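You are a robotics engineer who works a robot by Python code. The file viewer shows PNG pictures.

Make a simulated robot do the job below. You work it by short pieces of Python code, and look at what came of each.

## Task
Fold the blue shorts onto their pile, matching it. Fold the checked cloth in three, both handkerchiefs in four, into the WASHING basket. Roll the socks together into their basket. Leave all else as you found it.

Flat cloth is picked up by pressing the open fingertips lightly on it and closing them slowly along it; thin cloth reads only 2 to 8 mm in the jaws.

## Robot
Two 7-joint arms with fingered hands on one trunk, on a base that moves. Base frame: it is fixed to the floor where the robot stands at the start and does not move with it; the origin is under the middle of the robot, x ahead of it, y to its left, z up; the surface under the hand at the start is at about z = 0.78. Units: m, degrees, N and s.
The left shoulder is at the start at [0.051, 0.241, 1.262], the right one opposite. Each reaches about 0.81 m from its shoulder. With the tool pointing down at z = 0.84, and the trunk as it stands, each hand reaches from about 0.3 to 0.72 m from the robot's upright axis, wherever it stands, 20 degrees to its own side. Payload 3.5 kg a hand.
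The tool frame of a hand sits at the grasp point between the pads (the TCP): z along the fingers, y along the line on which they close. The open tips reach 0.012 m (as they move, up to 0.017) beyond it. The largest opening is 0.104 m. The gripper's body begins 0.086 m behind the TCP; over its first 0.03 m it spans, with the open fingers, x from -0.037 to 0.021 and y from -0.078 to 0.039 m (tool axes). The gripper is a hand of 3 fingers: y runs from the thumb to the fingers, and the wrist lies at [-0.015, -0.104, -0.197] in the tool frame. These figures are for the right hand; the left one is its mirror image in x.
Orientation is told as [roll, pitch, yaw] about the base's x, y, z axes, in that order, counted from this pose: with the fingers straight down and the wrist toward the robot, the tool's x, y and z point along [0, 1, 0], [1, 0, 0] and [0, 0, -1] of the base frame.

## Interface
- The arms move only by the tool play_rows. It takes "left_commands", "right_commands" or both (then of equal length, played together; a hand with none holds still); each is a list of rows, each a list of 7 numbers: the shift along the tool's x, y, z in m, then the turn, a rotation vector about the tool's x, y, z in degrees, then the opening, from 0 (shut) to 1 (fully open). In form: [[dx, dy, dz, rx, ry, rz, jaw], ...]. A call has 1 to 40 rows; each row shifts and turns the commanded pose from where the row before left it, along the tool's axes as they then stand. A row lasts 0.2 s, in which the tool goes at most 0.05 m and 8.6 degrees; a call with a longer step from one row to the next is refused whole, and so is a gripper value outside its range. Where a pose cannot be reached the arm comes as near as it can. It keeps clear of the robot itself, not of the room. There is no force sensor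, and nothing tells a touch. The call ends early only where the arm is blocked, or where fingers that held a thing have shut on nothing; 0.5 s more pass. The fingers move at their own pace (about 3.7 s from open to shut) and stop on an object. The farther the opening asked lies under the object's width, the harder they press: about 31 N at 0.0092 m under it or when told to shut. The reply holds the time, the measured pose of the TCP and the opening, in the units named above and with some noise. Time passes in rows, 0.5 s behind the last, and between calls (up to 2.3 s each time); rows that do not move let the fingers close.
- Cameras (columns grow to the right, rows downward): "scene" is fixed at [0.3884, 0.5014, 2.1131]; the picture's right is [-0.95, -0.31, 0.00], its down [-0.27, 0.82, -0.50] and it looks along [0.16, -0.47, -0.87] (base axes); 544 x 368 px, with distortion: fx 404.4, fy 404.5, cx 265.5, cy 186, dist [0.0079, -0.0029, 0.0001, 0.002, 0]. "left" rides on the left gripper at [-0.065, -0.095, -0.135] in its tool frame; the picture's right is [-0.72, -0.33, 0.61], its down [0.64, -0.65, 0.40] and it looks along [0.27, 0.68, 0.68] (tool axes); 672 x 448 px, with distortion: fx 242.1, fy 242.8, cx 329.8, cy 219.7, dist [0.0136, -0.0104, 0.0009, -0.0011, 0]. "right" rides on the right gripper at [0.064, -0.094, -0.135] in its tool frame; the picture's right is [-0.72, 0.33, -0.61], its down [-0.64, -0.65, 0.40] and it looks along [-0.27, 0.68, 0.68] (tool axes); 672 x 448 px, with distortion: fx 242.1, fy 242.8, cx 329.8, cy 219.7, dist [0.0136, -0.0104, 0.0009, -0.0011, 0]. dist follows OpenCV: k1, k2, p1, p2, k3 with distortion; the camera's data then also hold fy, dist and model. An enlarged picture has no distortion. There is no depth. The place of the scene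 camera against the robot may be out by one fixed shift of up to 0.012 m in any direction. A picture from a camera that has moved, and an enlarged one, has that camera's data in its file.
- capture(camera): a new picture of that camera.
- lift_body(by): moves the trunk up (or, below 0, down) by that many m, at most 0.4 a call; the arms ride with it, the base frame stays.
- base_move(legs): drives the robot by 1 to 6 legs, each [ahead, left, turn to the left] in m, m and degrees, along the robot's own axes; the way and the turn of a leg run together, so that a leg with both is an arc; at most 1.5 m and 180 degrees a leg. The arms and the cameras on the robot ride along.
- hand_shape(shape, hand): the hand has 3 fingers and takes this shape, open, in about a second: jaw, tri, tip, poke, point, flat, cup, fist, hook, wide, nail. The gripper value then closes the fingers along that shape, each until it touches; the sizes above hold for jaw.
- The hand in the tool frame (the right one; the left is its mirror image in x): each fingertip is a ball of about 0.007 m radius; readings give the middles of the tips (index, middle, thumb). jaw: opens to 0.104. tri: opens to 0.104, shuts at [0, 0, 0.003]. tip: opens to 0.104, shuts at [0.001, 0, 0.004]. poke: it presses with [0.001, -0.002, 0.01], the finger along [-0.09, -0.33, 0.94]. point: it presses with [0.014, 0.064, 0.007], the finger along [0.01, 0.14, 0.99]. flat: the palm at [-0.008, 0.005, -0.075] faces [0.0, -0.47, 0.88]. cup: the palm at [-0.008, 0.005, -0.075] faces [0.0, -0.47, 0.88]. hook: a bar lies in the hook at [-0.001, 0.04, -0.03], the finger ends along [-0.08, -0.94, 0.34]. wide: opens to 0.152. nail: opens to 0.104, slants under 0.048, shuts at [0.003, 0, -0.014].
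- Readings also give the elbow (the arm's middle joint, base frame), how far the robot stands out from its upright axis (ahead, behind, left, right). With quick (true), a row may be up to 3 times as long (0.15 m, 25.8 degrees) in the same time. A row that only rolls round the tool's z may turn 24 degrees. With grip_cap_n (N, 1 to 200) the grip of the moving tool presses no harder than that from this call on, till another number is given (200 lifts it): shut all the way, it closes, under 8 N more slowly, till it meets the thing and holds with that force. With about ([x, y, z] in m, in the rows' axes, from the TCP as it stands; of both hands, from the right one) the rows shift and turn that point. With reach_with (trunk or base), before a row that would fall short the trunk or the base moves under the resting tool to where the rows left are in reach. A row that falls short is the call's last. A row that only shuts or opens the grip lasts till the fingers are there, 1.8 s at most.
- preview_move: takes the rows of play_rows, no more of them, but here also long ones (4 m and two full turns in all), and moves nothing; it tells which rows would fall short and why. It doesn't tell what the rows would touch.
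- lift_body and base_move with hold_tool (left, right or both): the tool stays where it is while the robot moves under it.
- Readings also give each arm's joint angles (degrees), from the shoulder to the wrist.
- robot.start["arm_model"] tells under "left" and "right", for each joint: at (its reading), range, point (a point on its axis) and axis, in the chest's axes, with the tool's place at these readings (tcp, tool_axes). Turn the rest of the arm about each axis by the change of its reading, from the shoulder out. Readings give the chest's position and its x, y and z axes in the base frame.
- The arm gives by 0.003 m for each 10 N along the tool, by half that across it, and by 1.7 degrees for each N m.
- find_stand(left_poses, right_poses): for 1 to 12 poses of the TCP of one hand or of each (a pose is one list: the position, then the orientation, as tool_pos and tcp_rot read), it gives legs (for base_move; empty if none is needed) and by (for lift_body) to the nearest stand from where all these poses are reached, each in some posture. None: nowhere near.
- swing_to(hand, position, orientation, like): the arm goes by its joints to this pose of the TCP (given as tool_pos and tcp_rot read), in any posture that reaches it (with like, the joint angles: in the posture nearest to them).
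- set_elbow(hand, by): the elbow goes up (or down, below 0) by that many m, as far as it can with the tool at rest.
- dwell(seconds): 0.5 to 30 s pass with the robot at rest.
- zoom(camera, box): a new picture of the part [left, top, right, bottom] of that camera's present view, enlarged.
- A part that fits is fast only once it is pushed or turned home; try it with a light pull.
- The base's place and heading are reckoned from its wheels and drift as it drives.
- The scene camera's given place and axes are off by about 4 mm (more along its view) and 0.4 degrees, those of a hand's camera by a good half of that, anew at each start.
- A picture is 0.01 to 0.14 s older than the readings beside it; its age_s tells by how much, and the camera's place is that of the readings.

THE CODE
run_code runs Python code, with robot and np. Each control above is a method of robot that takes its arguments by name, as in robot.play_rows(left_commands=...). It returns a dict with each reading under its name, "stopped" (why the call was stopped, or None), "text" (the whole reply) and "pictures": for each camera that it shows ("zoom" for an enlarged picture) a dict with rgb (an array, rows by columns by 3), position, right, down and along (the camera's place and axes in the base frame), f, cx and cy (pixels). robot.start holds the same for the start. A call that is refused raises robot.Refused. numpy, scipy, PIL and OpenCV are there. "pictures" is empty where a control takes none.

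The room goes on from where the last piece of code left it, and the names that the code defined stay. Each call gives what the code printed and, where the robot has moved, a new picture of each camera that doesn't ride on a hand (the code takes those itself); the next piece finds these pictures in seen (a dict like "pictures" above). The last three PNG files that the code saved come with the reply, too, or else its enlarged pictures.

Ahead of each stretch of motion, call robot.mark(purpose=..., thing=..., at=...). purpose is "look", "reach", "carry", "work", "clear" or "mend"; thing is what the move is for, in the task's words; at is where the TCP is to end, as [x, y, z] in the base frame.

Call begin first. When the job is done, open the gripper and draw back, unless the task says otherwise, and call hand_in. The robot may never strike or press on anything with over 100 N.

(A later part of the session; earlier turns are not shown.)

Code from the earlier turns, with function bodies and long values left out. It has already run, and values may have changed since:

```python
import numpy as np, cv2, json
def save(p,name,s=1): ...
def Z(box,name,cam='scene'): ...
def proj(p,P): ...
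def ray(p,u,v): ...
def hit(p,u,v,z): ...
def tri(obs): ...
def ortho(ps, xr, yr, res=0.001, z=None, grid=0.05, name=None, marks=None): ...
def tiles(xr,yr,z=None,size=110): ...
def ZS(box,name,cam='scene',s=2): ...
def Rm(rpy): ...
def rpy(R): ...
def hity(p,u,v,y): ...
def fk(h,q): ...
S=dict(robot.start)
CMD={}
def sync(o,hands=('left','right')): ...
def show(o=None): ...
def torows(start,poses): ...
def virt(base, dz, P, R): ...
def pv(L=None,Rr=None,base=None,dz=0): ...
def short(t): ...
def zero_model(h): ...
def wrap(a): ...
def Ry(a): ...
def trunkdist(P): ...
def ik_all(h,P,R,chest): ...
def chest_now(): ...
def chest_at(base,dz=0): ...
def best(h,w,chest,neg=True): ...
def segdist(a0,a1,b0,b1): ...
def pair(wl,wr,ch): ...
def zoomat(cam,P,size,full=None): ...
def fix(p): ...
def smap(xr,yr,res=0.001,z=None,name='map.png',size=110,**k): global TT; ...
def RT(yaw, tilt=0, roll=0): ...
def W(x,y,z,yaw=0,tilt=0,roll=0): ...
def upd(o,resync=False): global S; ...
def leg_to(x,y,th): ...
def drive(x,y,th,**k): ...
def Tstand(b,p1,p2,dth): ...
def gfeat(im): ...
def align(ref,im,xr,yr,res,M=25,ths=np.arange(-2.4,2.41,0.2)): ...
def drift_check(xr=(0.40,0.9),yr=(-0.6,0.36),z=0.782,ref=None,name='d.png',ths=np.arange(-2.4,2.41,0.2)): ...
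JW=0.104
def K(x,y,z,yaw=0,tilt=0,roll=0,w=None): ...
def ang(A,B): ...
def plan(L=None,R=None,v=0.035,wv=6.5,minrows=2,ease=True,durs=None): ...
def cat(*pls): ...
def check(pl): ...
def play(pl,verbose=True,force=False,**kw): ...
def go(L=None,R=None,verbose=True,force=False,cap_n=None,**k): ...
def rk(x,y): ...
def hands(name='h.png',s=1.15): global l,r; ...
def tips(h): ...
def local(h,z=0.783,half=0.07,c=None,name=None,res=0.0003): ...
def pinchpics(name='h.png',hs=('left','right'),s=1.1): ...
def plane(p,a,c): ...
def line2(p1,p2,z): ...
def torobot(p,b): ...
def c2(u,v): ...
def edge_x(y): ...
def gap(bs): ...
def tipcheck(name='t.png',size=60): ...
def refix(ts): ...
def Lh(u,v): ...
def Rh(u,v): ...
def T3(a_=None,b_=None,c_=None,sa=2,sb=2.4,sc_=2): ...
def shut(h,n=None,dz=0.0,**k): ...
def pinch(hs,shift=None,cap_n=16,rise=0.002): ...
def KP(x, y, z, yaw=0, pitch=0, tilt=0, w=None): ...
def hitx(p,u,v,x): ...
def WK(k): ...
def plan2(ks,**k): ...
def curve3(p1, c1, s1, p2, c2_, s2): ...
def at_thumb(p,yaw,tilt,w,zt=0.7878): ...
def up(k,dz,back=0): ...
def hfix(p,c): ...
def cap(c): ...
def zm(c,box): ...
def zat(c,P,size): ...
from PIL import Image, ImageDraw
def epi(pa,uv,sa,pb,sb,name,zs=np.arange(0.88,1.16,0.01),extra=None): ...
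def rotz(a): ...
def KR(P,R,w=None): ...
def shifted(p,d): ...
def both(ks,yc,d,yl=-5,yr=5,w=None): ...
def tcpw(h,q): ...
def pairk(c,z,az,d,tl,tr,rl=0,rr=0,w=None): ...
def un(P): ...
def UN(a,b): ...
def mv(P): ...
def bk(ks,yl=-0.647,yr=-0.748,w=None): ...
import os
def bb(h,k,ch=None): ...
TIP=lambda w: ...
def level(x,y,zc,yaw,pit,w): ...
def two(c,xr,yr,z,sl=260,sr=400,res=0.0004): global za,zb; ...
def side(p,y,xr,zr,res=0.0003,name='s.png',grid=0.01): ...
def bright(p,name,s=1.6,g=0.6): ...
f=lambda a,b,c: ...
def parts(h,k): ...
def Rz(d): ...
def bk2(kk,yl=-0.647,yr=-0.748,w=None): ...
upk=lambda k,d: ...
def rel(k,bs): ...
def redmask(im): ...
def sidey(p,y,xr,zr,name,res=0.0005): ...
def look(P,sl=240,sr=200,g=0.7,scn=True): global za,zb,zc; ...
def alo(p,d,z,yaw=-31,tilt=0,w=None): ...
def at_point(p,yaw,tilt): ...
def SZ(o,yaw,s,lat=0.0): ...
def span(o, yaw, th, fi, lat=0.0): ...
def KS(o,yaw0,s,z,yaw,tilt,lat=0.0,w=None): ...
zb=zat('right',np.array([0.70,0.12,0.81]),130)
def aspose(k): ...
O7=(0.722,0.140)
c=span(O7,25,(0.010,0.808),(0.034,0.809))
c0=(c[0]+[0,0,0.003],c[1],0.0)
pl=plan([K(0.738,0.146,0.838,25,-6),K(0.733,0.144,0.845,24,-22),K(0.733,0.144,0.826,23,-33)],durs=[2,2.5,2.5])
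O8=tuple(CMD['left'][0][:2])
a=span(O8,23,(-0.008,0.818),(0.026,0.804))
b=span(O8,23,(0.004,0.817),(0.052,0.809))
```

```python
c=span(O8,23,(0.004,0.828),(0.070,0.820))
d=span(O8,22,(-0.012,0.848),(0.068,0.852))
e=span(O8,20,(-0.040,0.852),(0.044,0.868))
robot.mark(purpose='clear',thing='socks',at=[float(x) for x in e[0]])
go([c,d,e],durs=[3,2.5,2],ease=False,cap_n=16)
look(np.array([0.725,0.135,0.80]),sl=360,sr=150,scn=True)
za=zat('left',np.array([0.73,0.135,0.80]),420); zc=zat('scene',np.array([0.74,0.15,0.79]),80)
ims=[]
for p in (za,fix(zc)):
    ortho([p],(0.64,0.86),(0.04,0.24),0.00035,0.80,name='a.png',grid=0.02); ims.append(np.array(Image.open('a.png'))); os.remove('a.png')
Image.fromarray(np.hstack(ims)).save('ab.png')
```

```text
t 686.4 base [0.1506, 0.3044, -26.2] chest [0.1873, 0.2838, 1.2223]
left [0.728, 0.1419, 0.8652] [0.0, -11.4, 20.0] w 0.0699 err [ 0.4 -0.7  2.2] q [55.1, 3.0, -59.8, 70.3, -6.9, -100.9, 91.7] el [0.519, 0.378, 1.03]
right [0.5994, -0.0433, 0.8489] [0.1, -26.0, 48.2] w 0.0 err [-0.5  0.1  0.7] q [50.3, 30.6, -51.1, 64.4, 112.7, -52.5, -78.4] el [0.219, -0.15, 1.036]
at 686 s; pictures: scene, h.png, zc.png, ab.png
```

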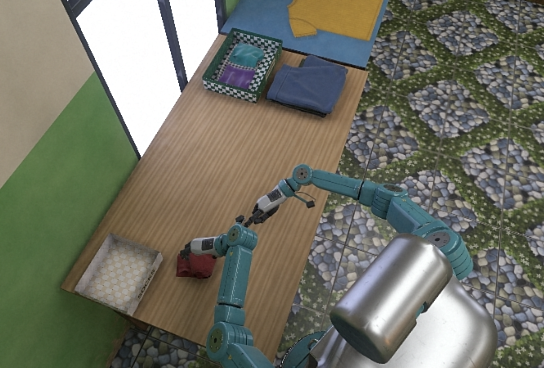

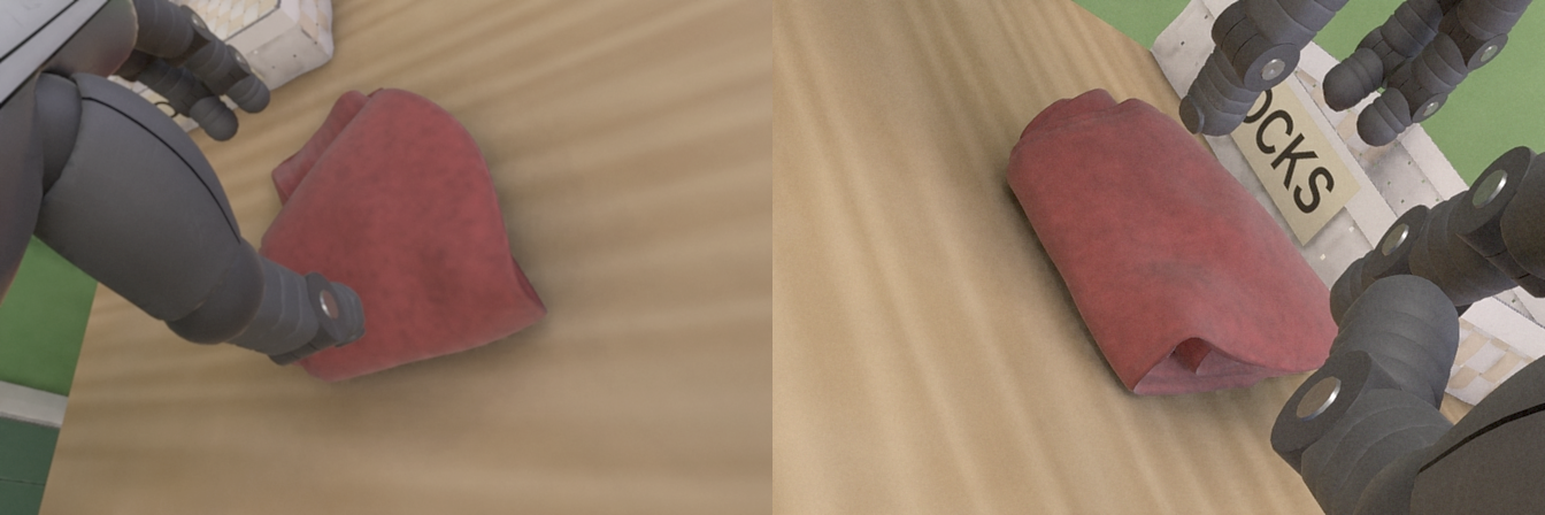

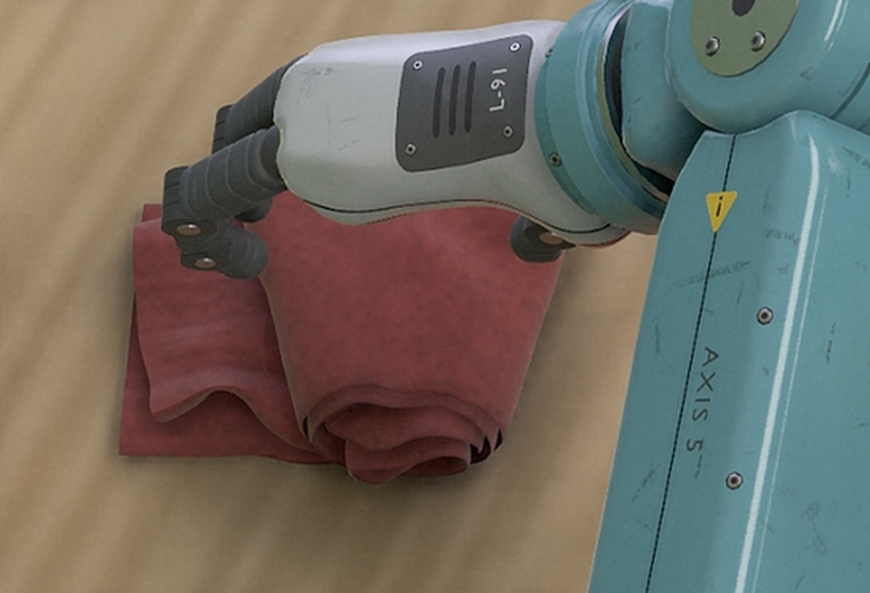

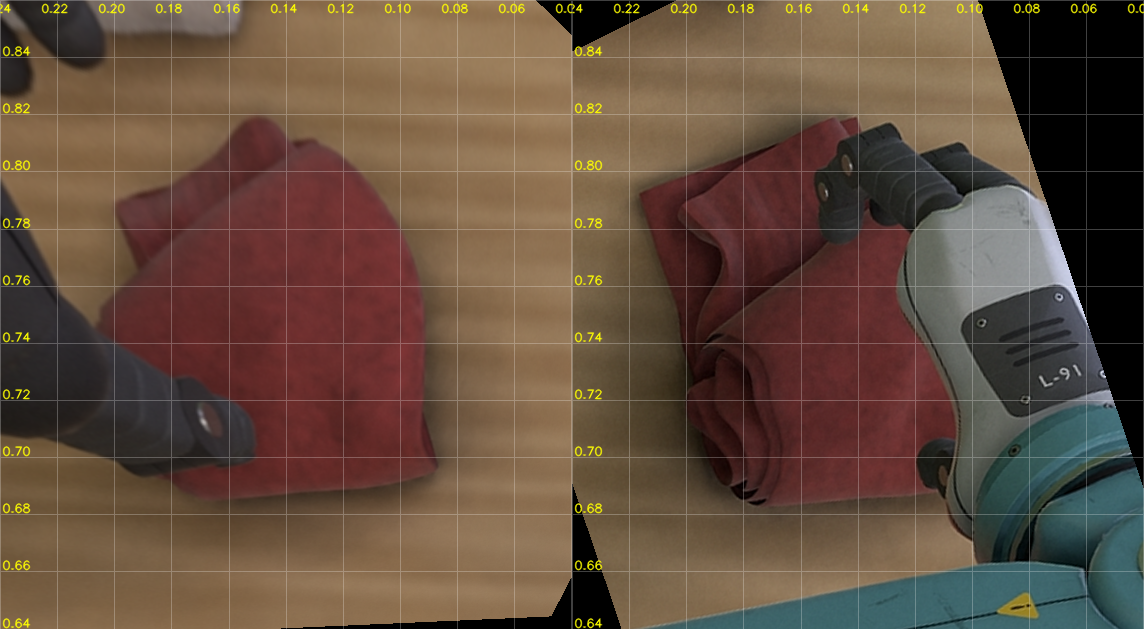

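```python
O9=(0.688,0.125)
k=span(O9,21,(-0.012,0.7865),(0.073,0.817)); print(k[0],k[2]*JW)
robot.mark(purpose='reach',thing='socks',at=[float(x) for x in k[0]])
go([upk(span(O9,21,(-0.015,0.7868),(0.074,0.817)),0.030),k],durs=[2.5,3],cap_n=16)
print(tips('left'))
look(np.array([0.725,0.135,0.80]),sl=380,sr=150,scn=True)
```

```text
[0.7157 0.1356 0.8047] 0.0758064228059112
t 688.3 base [0.1505, 0.3044, -26.2] chest [0.1868, 0.2839, 1.2224]
left [0.7163, 0.1345, 0.8082] [-0.1, -20.5, 21.0] w 0.076 err [ 0.6 -1.1  3.5] q [54.4, -2.3, -73.1, 56.1, -10.2, -95.4, 105.6] el [0.498, 0.354, 1.025]
right [0.599, -0.0433, 0.849] [0.1, -26.0, 48.2] w 0.0 err [-0.9  0.1  0.8] q [50.3, 30.6, -51.1, 64.3, 112.7, -52.5, -78.4] el [0.219, -0.15, 1.037]
[[0.7592 0.1454 0.8203]
 [0.7531 0.1603 0.82  ]
 [0.6774 0.1204 0.7893]]
at 688 s; pictures: scene, h.png, zc.png
```

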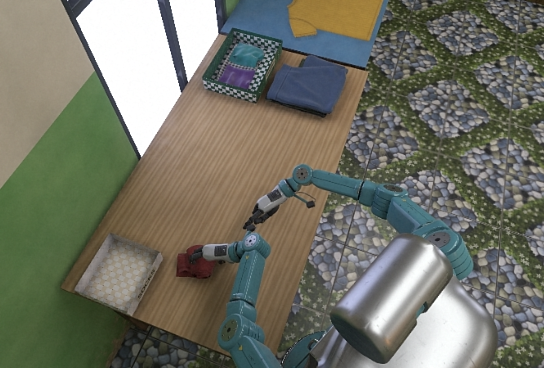

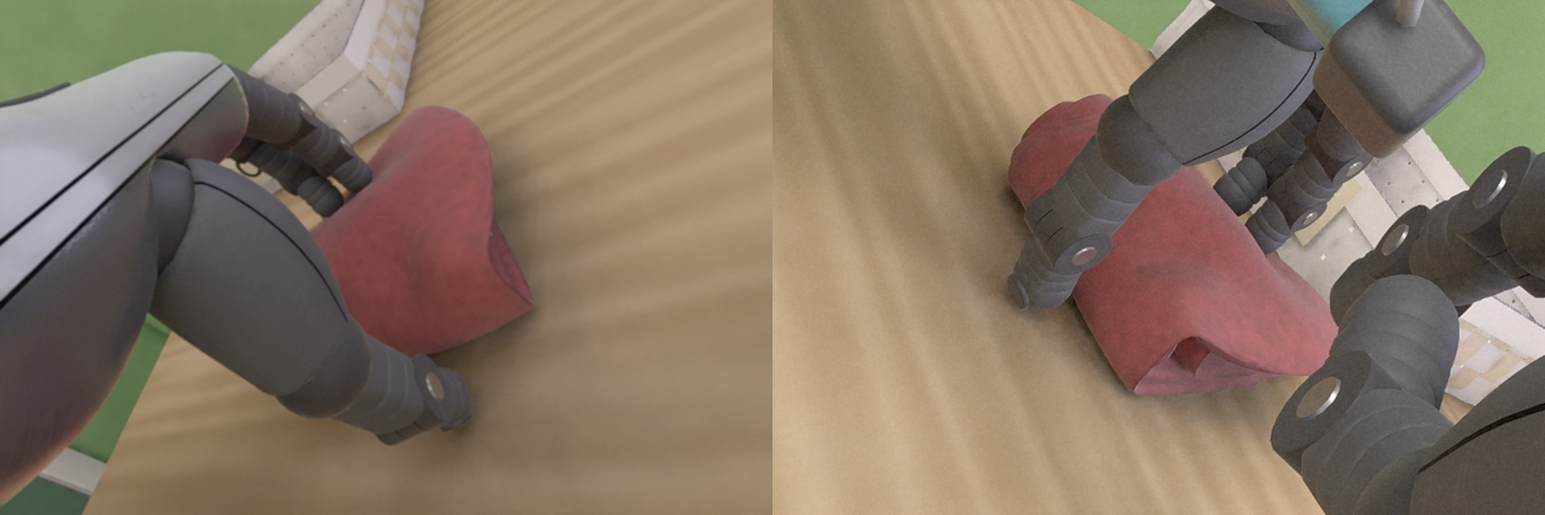

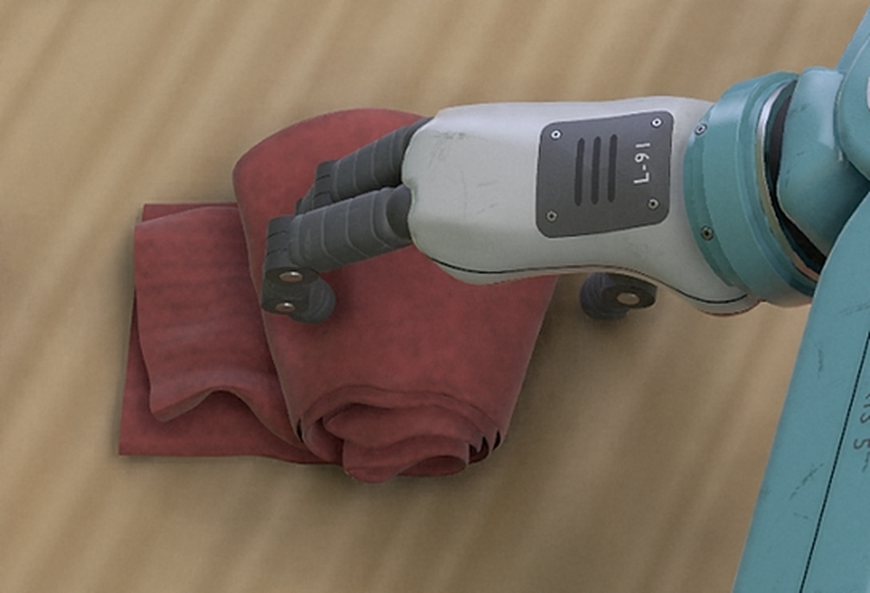

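```python
a=span(O9,21,(0.009,0.7865),(0.073,0.808))
b=span(O9,21,(0.029,0.799),(0.072,0.806))
c=span(O9,21,(0.046,0.809),(0.070,0.814)); c0=(c[0]+[0,0,0.003],c[1],0.0)
robot.mark(purpose='work',thing='socks',at=[float(x) for x in c0[0]])
go([a,b,c,c0,c0],durs=[6,5.5,4.5,2.5,1],ease=False,cap_n=16)
print(S['left_fingertips'])
look(np.array([0.74,0.145,0.81]),sl=340,sr=150,scn=True)
```

```text
t 692.7 base [0.1505, 0.3044, -26.2] chest [0.1871, 0.2839, 1.2225]
left [0.7429, 0.145, 0.8198] [-0.1, -13.9, 21.0] w 0.0209 err [ 1.2 -0.6  2.3] q [58.2, 2.3, -71.0, 58.5, -1.0, -92.6, 101.6] el [0.522, 0.37, 1.04]
right [0.5993, -0.0433, 0.849] [0.1, -26.0, 48.2] w 0.0 err [-0.6  0.1  0.8] q [50.3, 30.6, -51.1, 64.3, 112.7, -52.5, -78.5] el [0.219, -0.149, 1.037]
[[-0.0052, 0.0151, 0.0028], [0.011, 0.0153, 0.0034], [-0.0012, -0.0124, 0.0014]]
at 693 s; pictures: scene, h.png, zc.png
```

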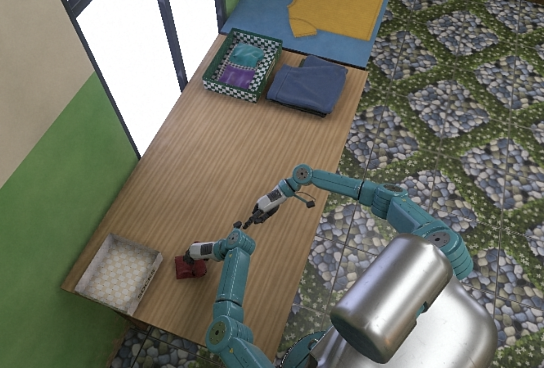

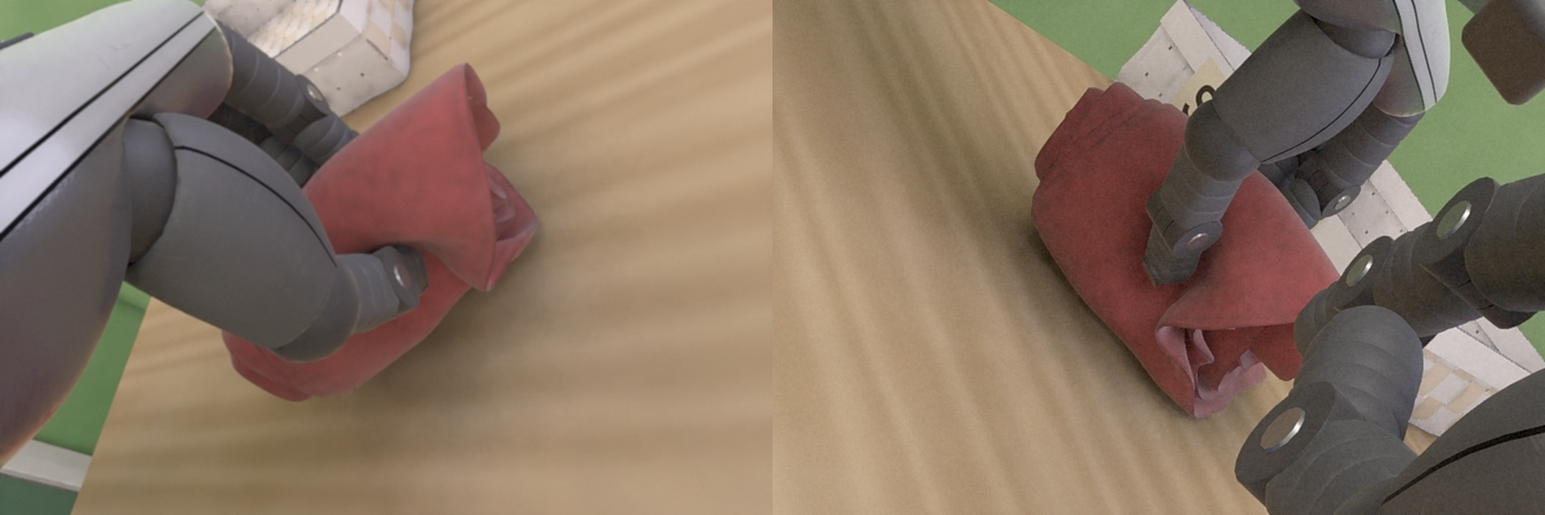

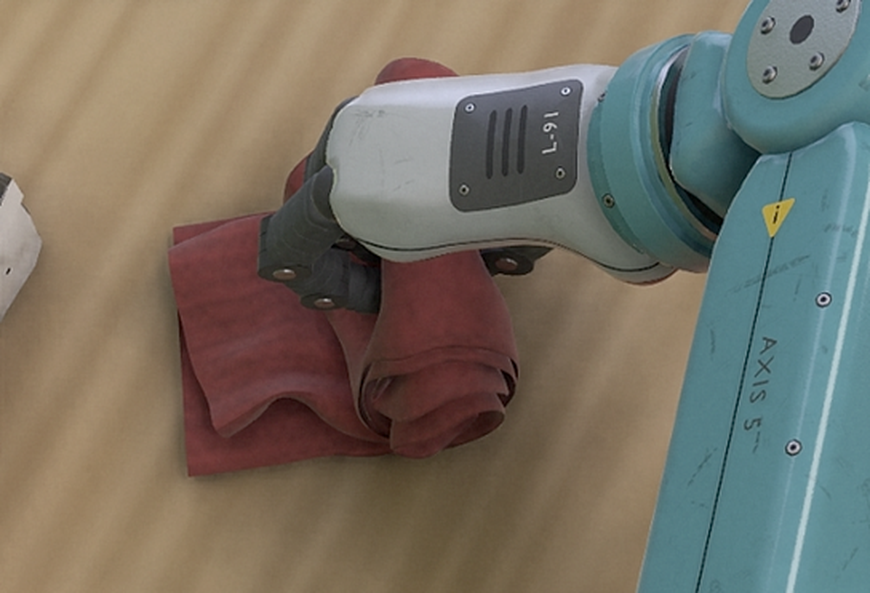

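```python
robot.mark(purpose='carry',thing='socks',at=[0.815,0.205,0.985])
L=[K(0.750,0.149,0.865,20,8),K(0.775,0.168,0.935,15,2),K(0.815,0.205,0.985,6,0)]
R=[K(0.565,-0.060,0.880,44,27),K(0.505,-0.085,0.945,34,30),K(0.450,-0.100,0.990,25,33)]
pl=plan(L,R,durs=[2,2.5,2.5]); print(check(pl))
play(pl,grip_cap_n=16)
print(S['left_fingertips'])
look(np.array([0.815,0.205,0.94]),sl=400,sr=150,scn=True)
```

```text
(9, 'every row is in reach')
t 695.0 base [0.1506, 0.3044, -26.2] chest [0.1872, 0.2838, 1.2226]
left [0.8155, 0.2045, 0.9873] [-0.4, 0.2, 6.0] w 0.0151 err [ 0.5 -0.5  2.3] q [71.4, 21.8, -54.0, 77.2, 24.5, -95.5, 68.0] el [0.592, 0.453, 1.113]
right [0.4492, -0.1001, 0.9903] [-0.2, -33.1, 25.0] w 0.0 err [-0.8 -0.1  0.3] q [22.4, 79.7, -35.2, 121.3, 124.6, -15.9, -57.0] el [0.006, -0.223, 1.159]
[[-0.0061, 0.0152, 0.004], [0.011, 0.0142, 0.0033], [-0.0048, -0.0137, 0.0026]]
at 697 s; pictures: scene, h.png, zc.png
```

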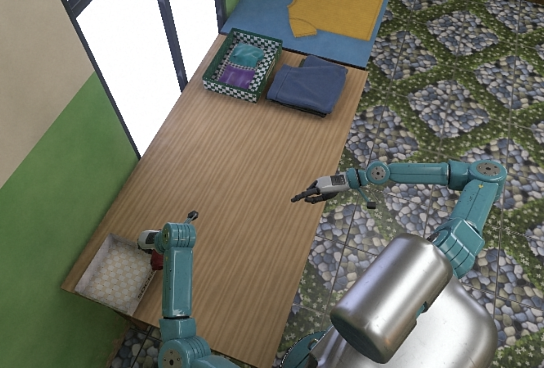

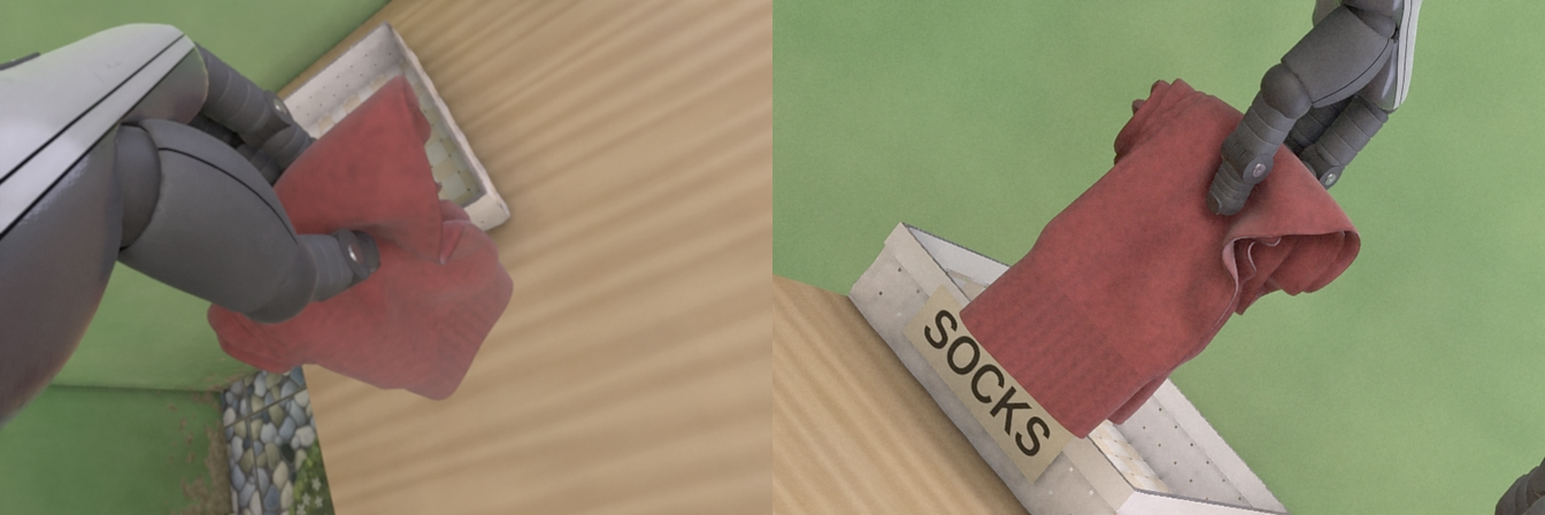

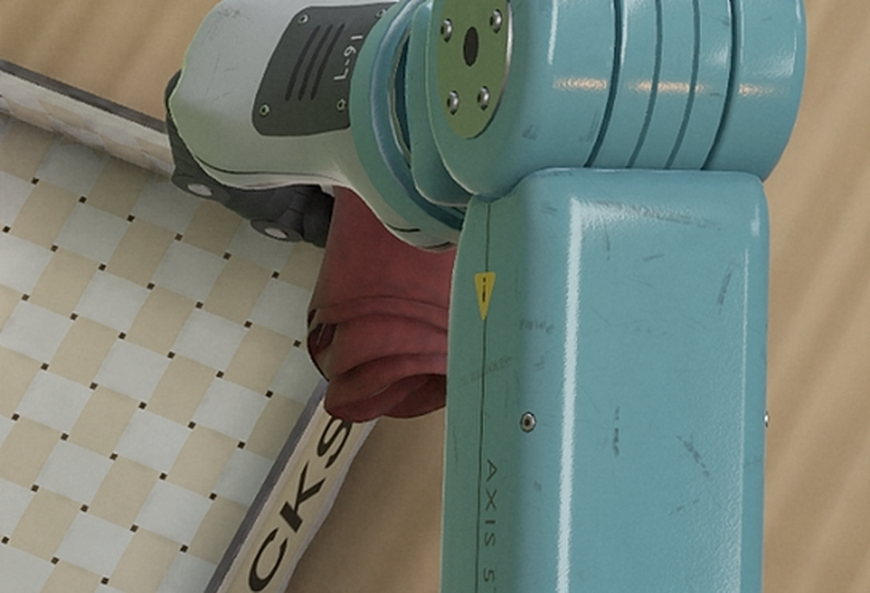

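```python
def hp(a=None,b=None):
    obs=[]
    if a: obs.append((za,(a[0]+.5)/1.15-.5,(a[1]+.5)/1.15-.5))
    if b: obs.append((zb,(b[0]-773+.5)/1.15-.5,(b[1]+.5)/1.15-.5))
    X,e=tri(obs); return X.round(4),np.round(np.array(e)*1000,1)
print(hp((512,280),(1085,437)),hp((435,398),(1085,437)),hp((435,398),(962,313)))
print('rim near right corner',hp((492,205),(1133,492)))
za=zat('left',np.array([0.82,0.205,0.90]),300); zb=zat('right',np.array([0.82,0.205,0.90]),110)
bright(za,'za.png',1.5,0.7); bright(zb,'zb.png',1.5,0.7)
```

```text
(array([0.8105, 0.1775, 0.8542]), array([1.5, 1.5])) (array([0.783 , 0.2012, 0.8711]), array([37.3, 37.3])) (array([0.7731, 0.2411, 0.864 ]), array([0.8, 0.8]))
rim near right corner (array([0.8626, 0.1668, 0.8338]), array([3., 3.]))
at 698 s; pictures: za.png, zb.png
```

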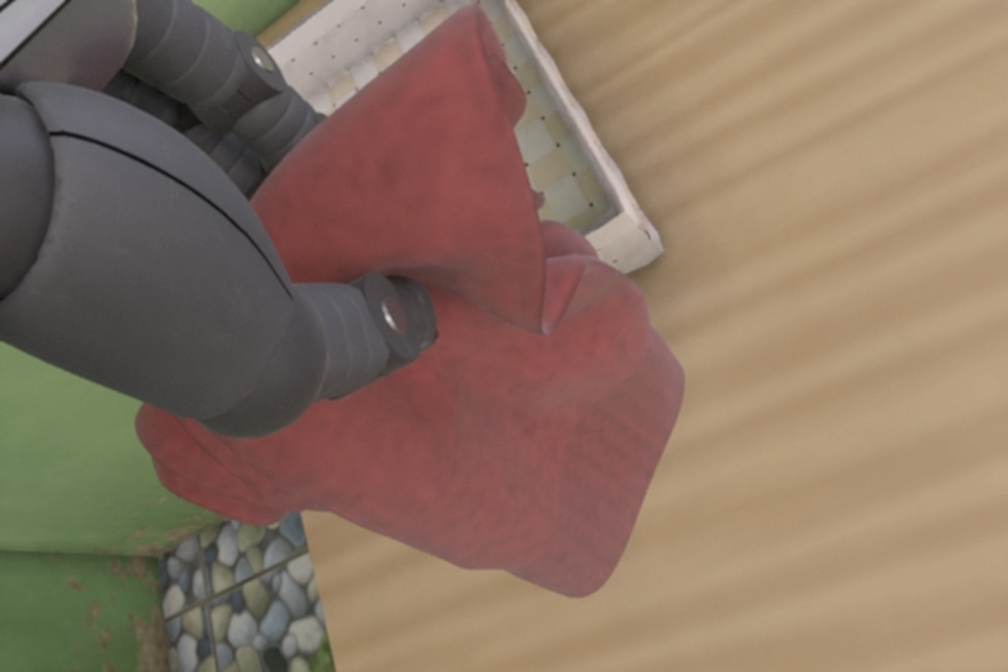

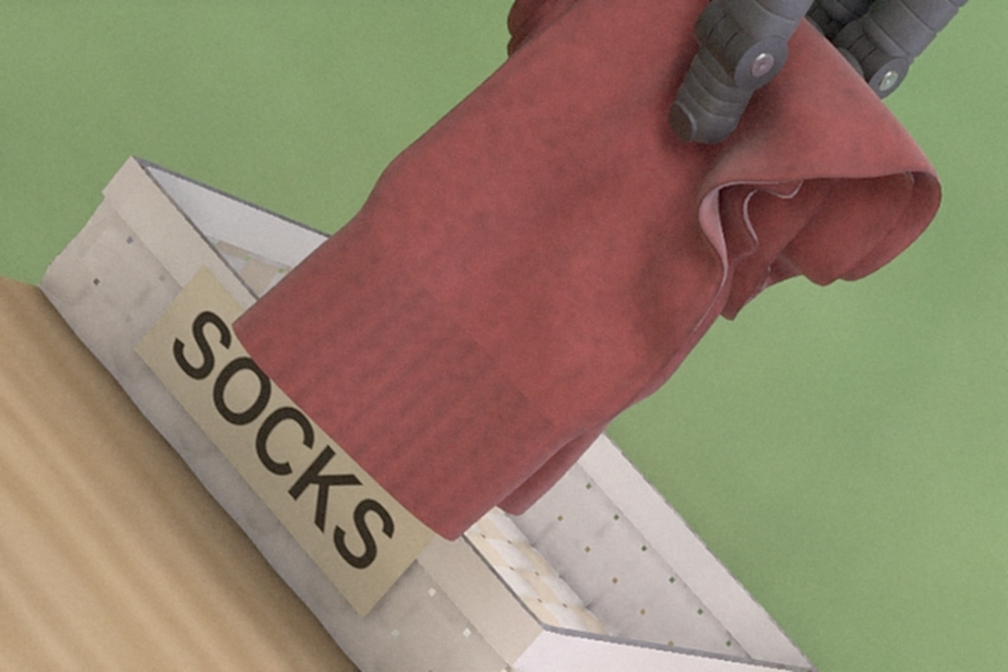

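```python
ch=chest_at((0.16,0.33,-66),0); print(bb('left',tuple(CMD['left']),ch))
robot.mark(purpose='carry',thing='socks',at=[0.815,0.205,0.985])
o=drive(0.16,0.33,-66,hold_tool='left'); print(o['stopped']); print(S['left_fingertips'],CMD['left'][0],CMD['left'][2])
```

```text
(26.0, [99, 94, -100, 118, 50, -89, 99])
t 704.4 base [0.1615, 0.3258, -66.0] chest [0.1769, 0.2902, 1.222]
left [0.8167, 0.2072, 0.9869] [-0.1, 0.0, 6.1] w 0.0148 err [0. 0. 0.] q [30.7, 97.1, -35.9, 118.3, 53.3, -83.1, 103.3] el [0.685, 0.483, 1.248]
right [0.1342, -0.1727, 0.99] [-0.2, -33.1, -14.5] w 0.0 err [0. 0. 0.] q [22.5, 79.7, -35.2, 121.3, 124.6, -16.1, -56.9] el [-0.285, 0.015, 1.159]
None
[[-0.0061, 0.0152, 0.004], [0.011, 0.0142, 0.0033], [-0.0048, -0.0137, 0.0026]] [0.8167 0.2072 0.9869] 0.0
at 705 s; pictures: scene
```

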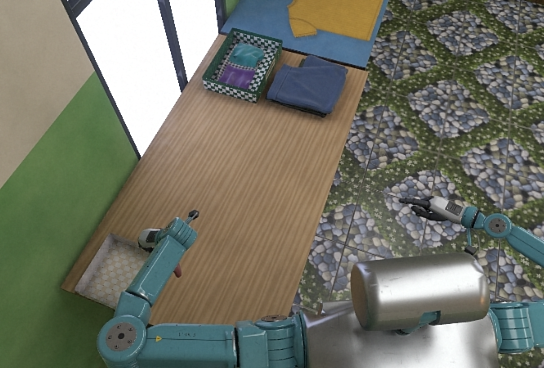

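```python
za=zat('left',np.array([0.92,0.20,0.835]),240); bright(za,'za.png',1.3,0.8)
ortho([za],(0.82,1.12),(0.10,0.40),0.0005,0.834,name='a.png',grid=0.02)
L1=[K(0.900,0.245,0.985,0,0),K(0.980,0.262,0.965,-5,0),K(1.000,0.262,0.920,-6,-2)]
L2=[K(0.968,0.263,0.902,-6,-6),K(0.937,0.264,0.876,-6,-12),K(0.926,0.265,0.850,-6,-18),K(0.940,0.264,0.822,-6,-28)]
print(check(plan(L1+L2)))
```

```text
(13, 'every row is in reach')
at 705 s; pictures: scene, za.png, a.png
```

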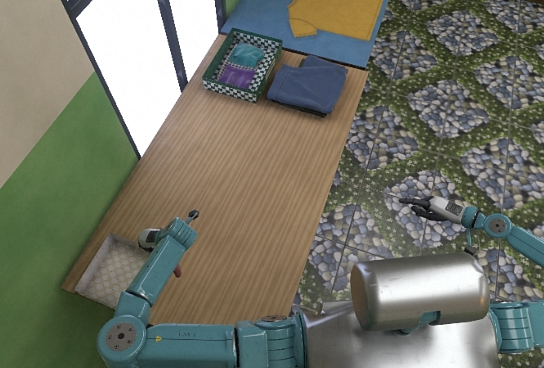

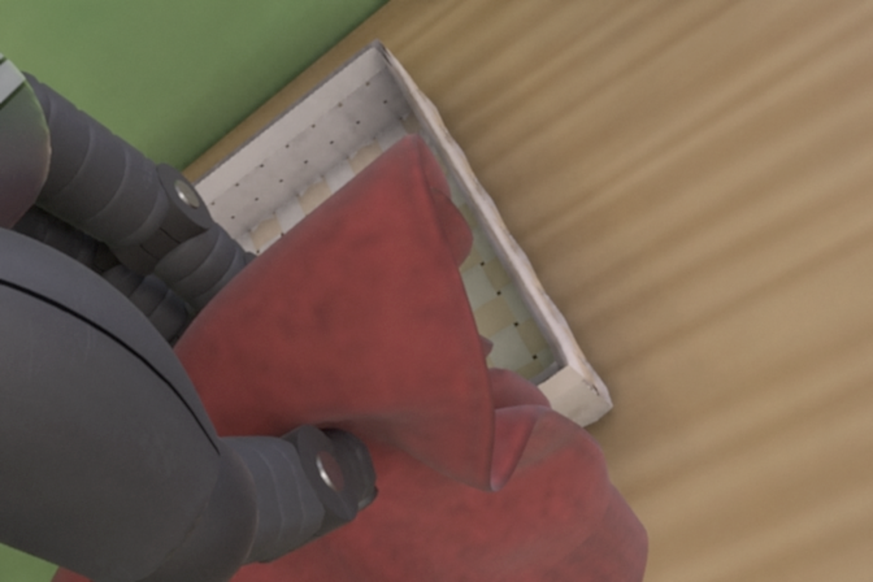

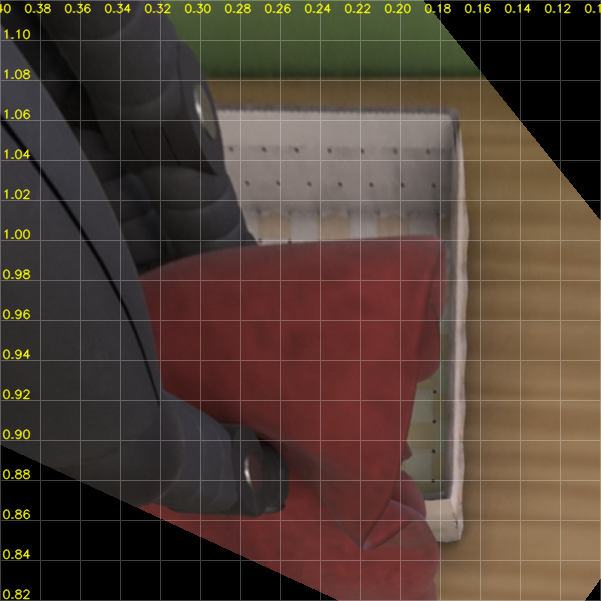

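```python
L1=[K(0.900,0.252,0.985,0,0),K(0.985,0.273,0.965,-5,0),K(1.003,0.273,0.920,-6,-2)]
robot.mark(purpose='carry',thing='socks',at=[1.003,0.273,0.920])
go(L1,durs=[3,3,2.5],cap_n=16)
print(S['left_fingertips'])
za=zat('left',np.array([0.98,0.275,0.82]),300); bright(za,'za.png',1.3,0.8)
zc=zat('scene',np.array([0.97,0.275,0.82]),110); bright(zc,'zc.png',1.5,0.8)
```

```text
t 707.8 base [0.1615, 0.3258, -66.0] chest [0.1771, 0.2903, 1.222]
left [1.0034, 0.2729, 0.9202] [-0.3, 1.9, -5.9] w 0.0148 err [ 0.4 -0.1  0.2] q [30.3, 86.4, -39.6, 66.0, 66.0, -48.3, 51.2] el [0.693, 0.462, 1.195]
right [0.1343, -0.1726, 0.9902] [-0.2, -33.1, -14.5] w 0.0 err [0.1 0.1 0.2] q [22.5, 79.7, -35.1, 121.3, 124.6, -16.1, -56.9] el [-0.285, 0.015, 1.159]
[[-0.0061, 0.0152, 0.004], [0.011, 0.0142, 0.0033], [-0.0046, -0.0127, 0.003]]
at 708 s; pictures: scene, za.png, zc.png
```

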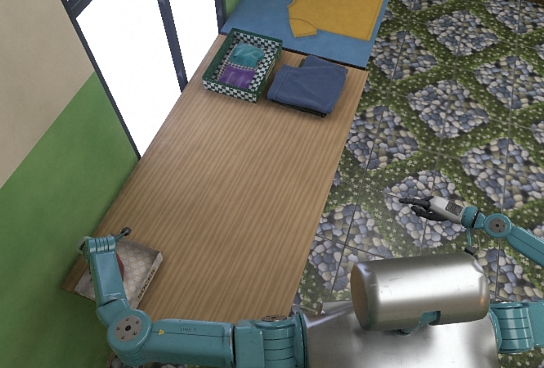

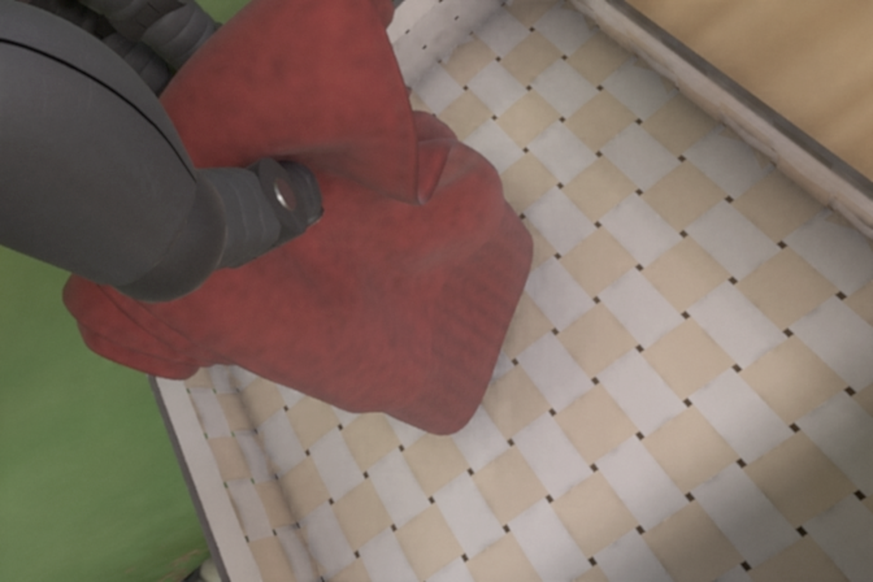

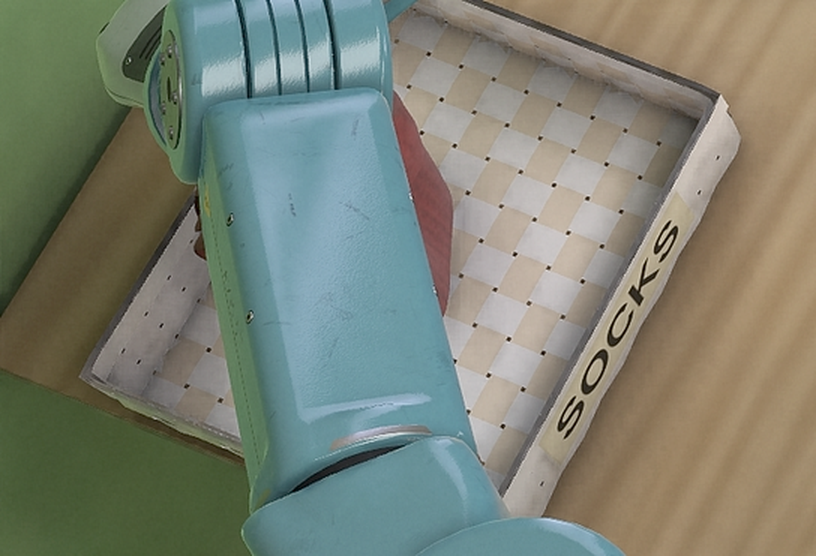

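```python
robot.mark(purpose='carry',thing='socks',at=[0.930,0.275,0.848])
go([K(0.975,0.274,0.902,-6,-5),K(0.943,0.275,0.876,-6,-11),K(0.930,0.275,0.848,-6,-18)],durs=[2.5,2.5,2.5],cap_n=16)
print(S['left_fingertips'])
za=zat('left',np.array([0.94,0.27,0.81]),360); bright(za,'za.png',1.3,0.8)
zc=zat('scene',np.array([0.96,0.275,0.82]),100); bright(zc,'zc.png',1.5,0.8)
ortho([za],(0.85,1.08),(0.16,0.39),0.0004,0.788,name='a.png',grid=0.02)
```

```text
t 710.3 base [0.1615, 0.3258, -66.0] chest [0.1773, 0.2902, 1.222]
left [0.9298, 0.2748, 0.8477] [0.1, 18.2, -5.8] w 0.0145 err [-0.2 -0.2 -0.3] q [27.0, 82.7, -42.2, 66.0, 77.6, -53.7, 46.7] el [0.692, 0.456, 1.173]
right [0.1345, -0.1727, 0.99] [-0.2, -33.1, -14.5] w 0.0 err [0.3 0.  0. ] q [22.5, 79.7, -35.2, 121.3, 124.6, -16.1, -56.9] el [-0.285, 0.015, 1.159]
[[-0.0066, 0.0144, 0.0038], [0.0114, 0.0123, 0.0031], [-0.0038, -0.0122, 0.0027]]
at 711 s; pictures: scene, za.png, zc.png, a.png
```

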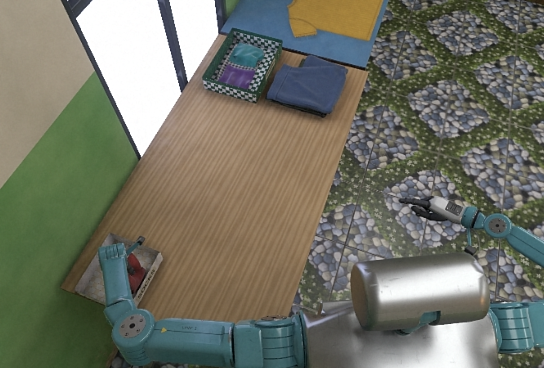

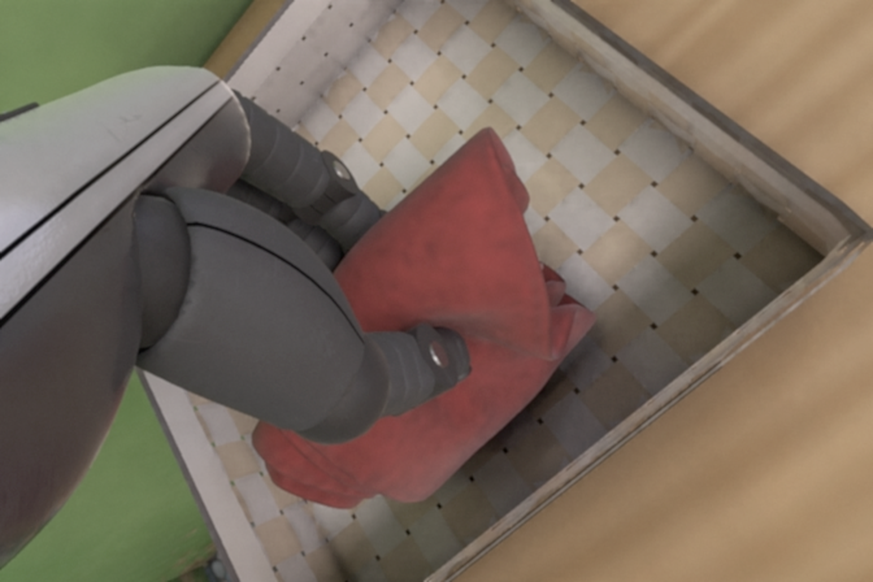

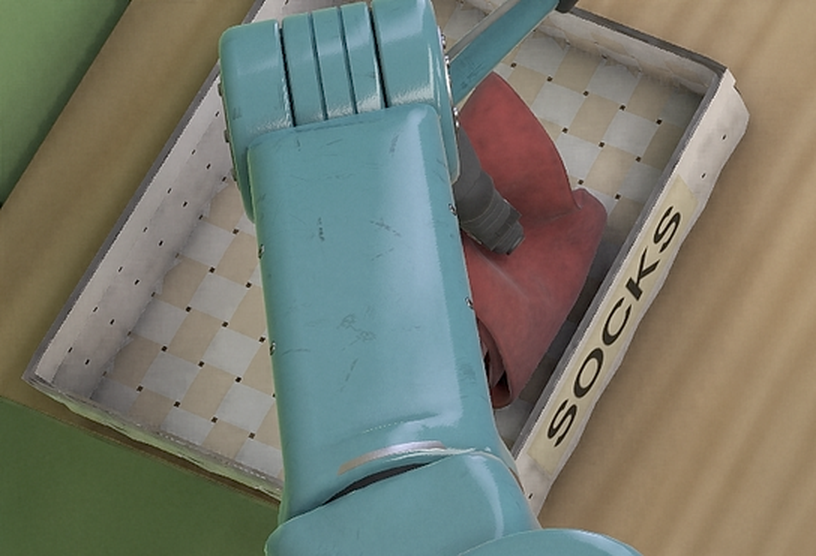

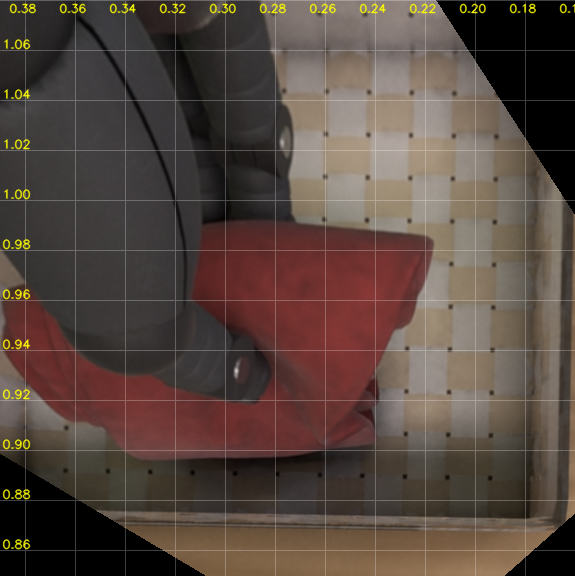

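```python
robot.mark(purpose='carry',thing='socks',at=[0.940,0.275,0.822])
pl=plan([K(0.937,0.275,0.836,-5,-26),K(0.940,0.275,0.822,-4,-32)],durs=[1.5,2]); print(check(pl))
play(pl,grip_cap_n=16)
print(S['left_fingertips'],tips('left'))
za=zat('left',np.array([0.94,0.27,0.81]),360); bright(za,'za.png',1.3,0.8)
zc=zat('scene',np.array([0.96,0.275,0.82]),100); bright(zc,'zc.png',1.5,0.8)
ortho([za],(0.85,1.08),(0.16,0.39),0.0004,0.795,name='a.png',grid=0.02)
```

```text
(5, 'every row is in reach')
t 712.2 base [0.1614, 0.3258, -66.0] chest [0.1769, 0.291, 1.2234]
left [0.9386, 0.2751, 0.8229] [0.0, 31.6, -4.2] w 0.0145 err [-1.4  0.1  0.9] q [61.3, 57.0, -50.4, 9.6, 77.1, -68.1, 9.7] el [0.69, 0.324, 1.131]
right [0.1342, -0.1724, 0.9902] [-0.2, -33.1, -14.5] w 0.0 err [0.  0.3 0.2] q [22.4, 79.5, -35.2, 121.0, 124.6, -16.2, -57.2] el [-0.285, 0.015, 1.159]
[[-0.0059, 0.0135, 0.0029], [0.0114, 0.0123, 0.0031], [-0.0038, -0.0122, 0.0027]] [[0.9481 0.2685 0.8134]
 [0.9483 0.2858 0.8138]
 [0.9265 0.2722 0.827 ]]
at 712 s; pictures: scene, za.png, zc.png, a.png
```

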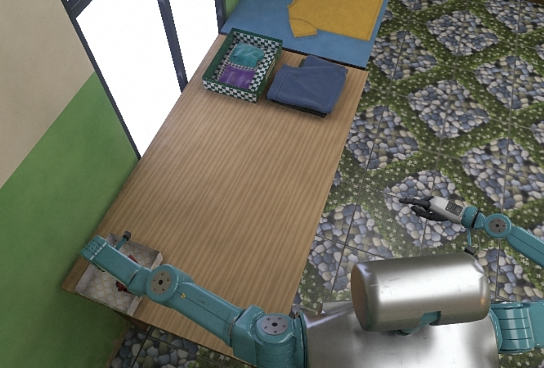

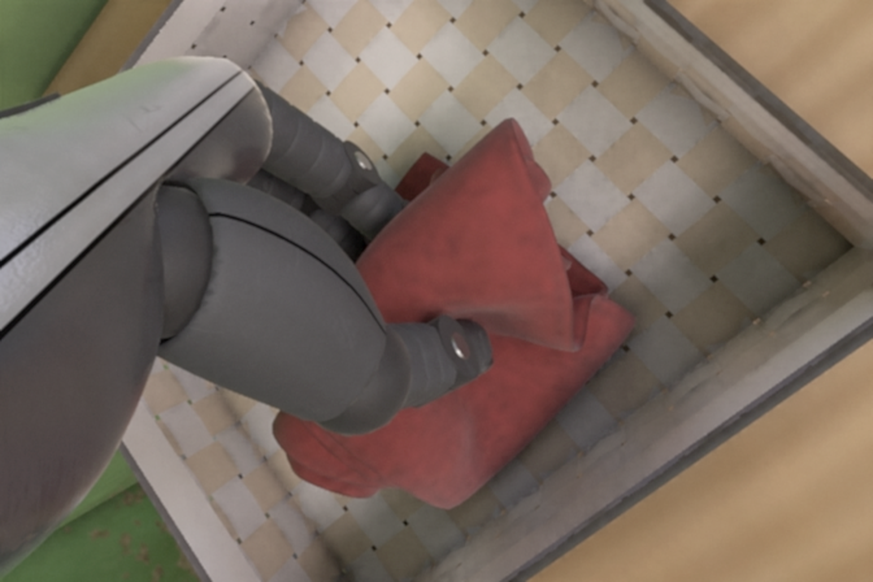

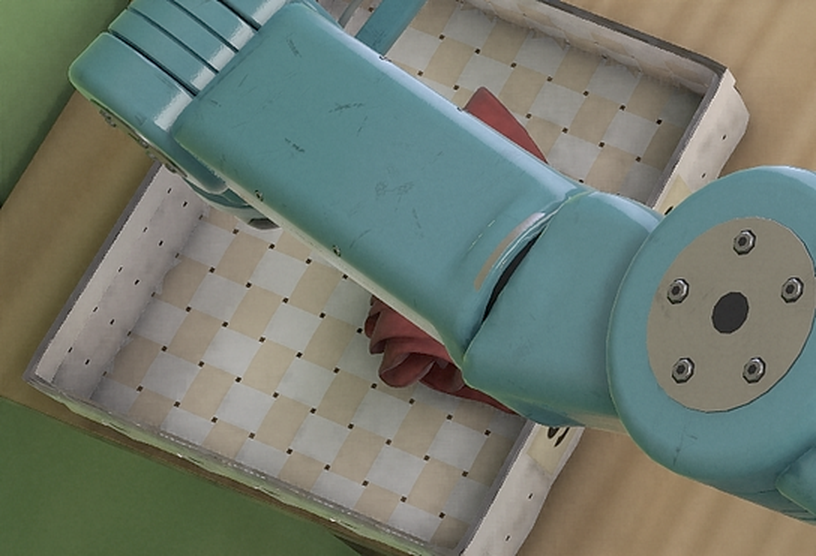

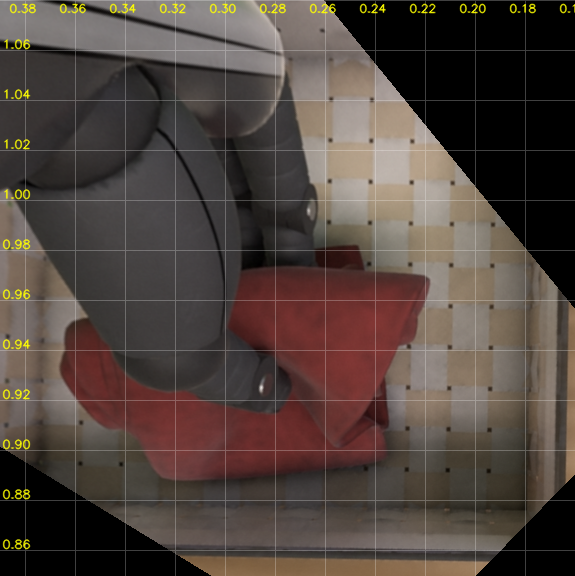

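```python
OA=tuple(CMD['left'][0][:2])
a=span(OA,-4,(-0.013,0.824),(0.024,0.811))
b=span(OA,-4,(-0.008,0.823),(0.046,0.816))
c=span(OA,-4,(-0.008,0.834),(0.064,0.830))
d=span(OA,-4,(-0.018,0.862),(0.062,0.868))
e=span(OA,-4,(-0.050,0.895),(0.030,0.915))
robot.mark(purpose='clear',thing='socks',at=[float(x) for x in e[0]])
pl=plan([a,b,c,d,e],durs=[4,4,4,2.5,2.5],ease=False); print(check(pl))
play(pl,grip_cap_n=16)
za=zat('left',np.array([0.945,0.275,0.805]),260); bright(za,'za.png',1.3,0.8)
zc=zat('scene',np.array([0.96,0.275,0.82]),100); bright(zc,'zc.png',1.5,0.8)
ortho([za],(0.85,1.08),(0.16,0.39),0.0004,0.803,name='a.png',grid=0.02)
```

```text
(18, 'every row is in reach')
t 716.3 base [0.1614, 0.3258, -66.0] chest [0.177, 0.2905, 1.2231]
left [0.9276, 0.276, 0.9094] [0.0, -15.3, -4.1] w 0.067 err [-1.9  0.3  1.4] q [20.5, 101.2, -55.6, 103.0, 21.3, -50.0, 117.6] el [0.682, 0.488, 1.259]
right [0.1344, -0.1727, 0.99] [-0.2, -33.1, -14.5] w 0.0 err [0.2 0.  0. ] q [22.4, 79.5, -35.2, 121.1, 124.6, -16.1, -57.1] el [-0.285, 0.015, 1.159]
at 716 s; pictures: scene, za.png, zc.png, a.png
```

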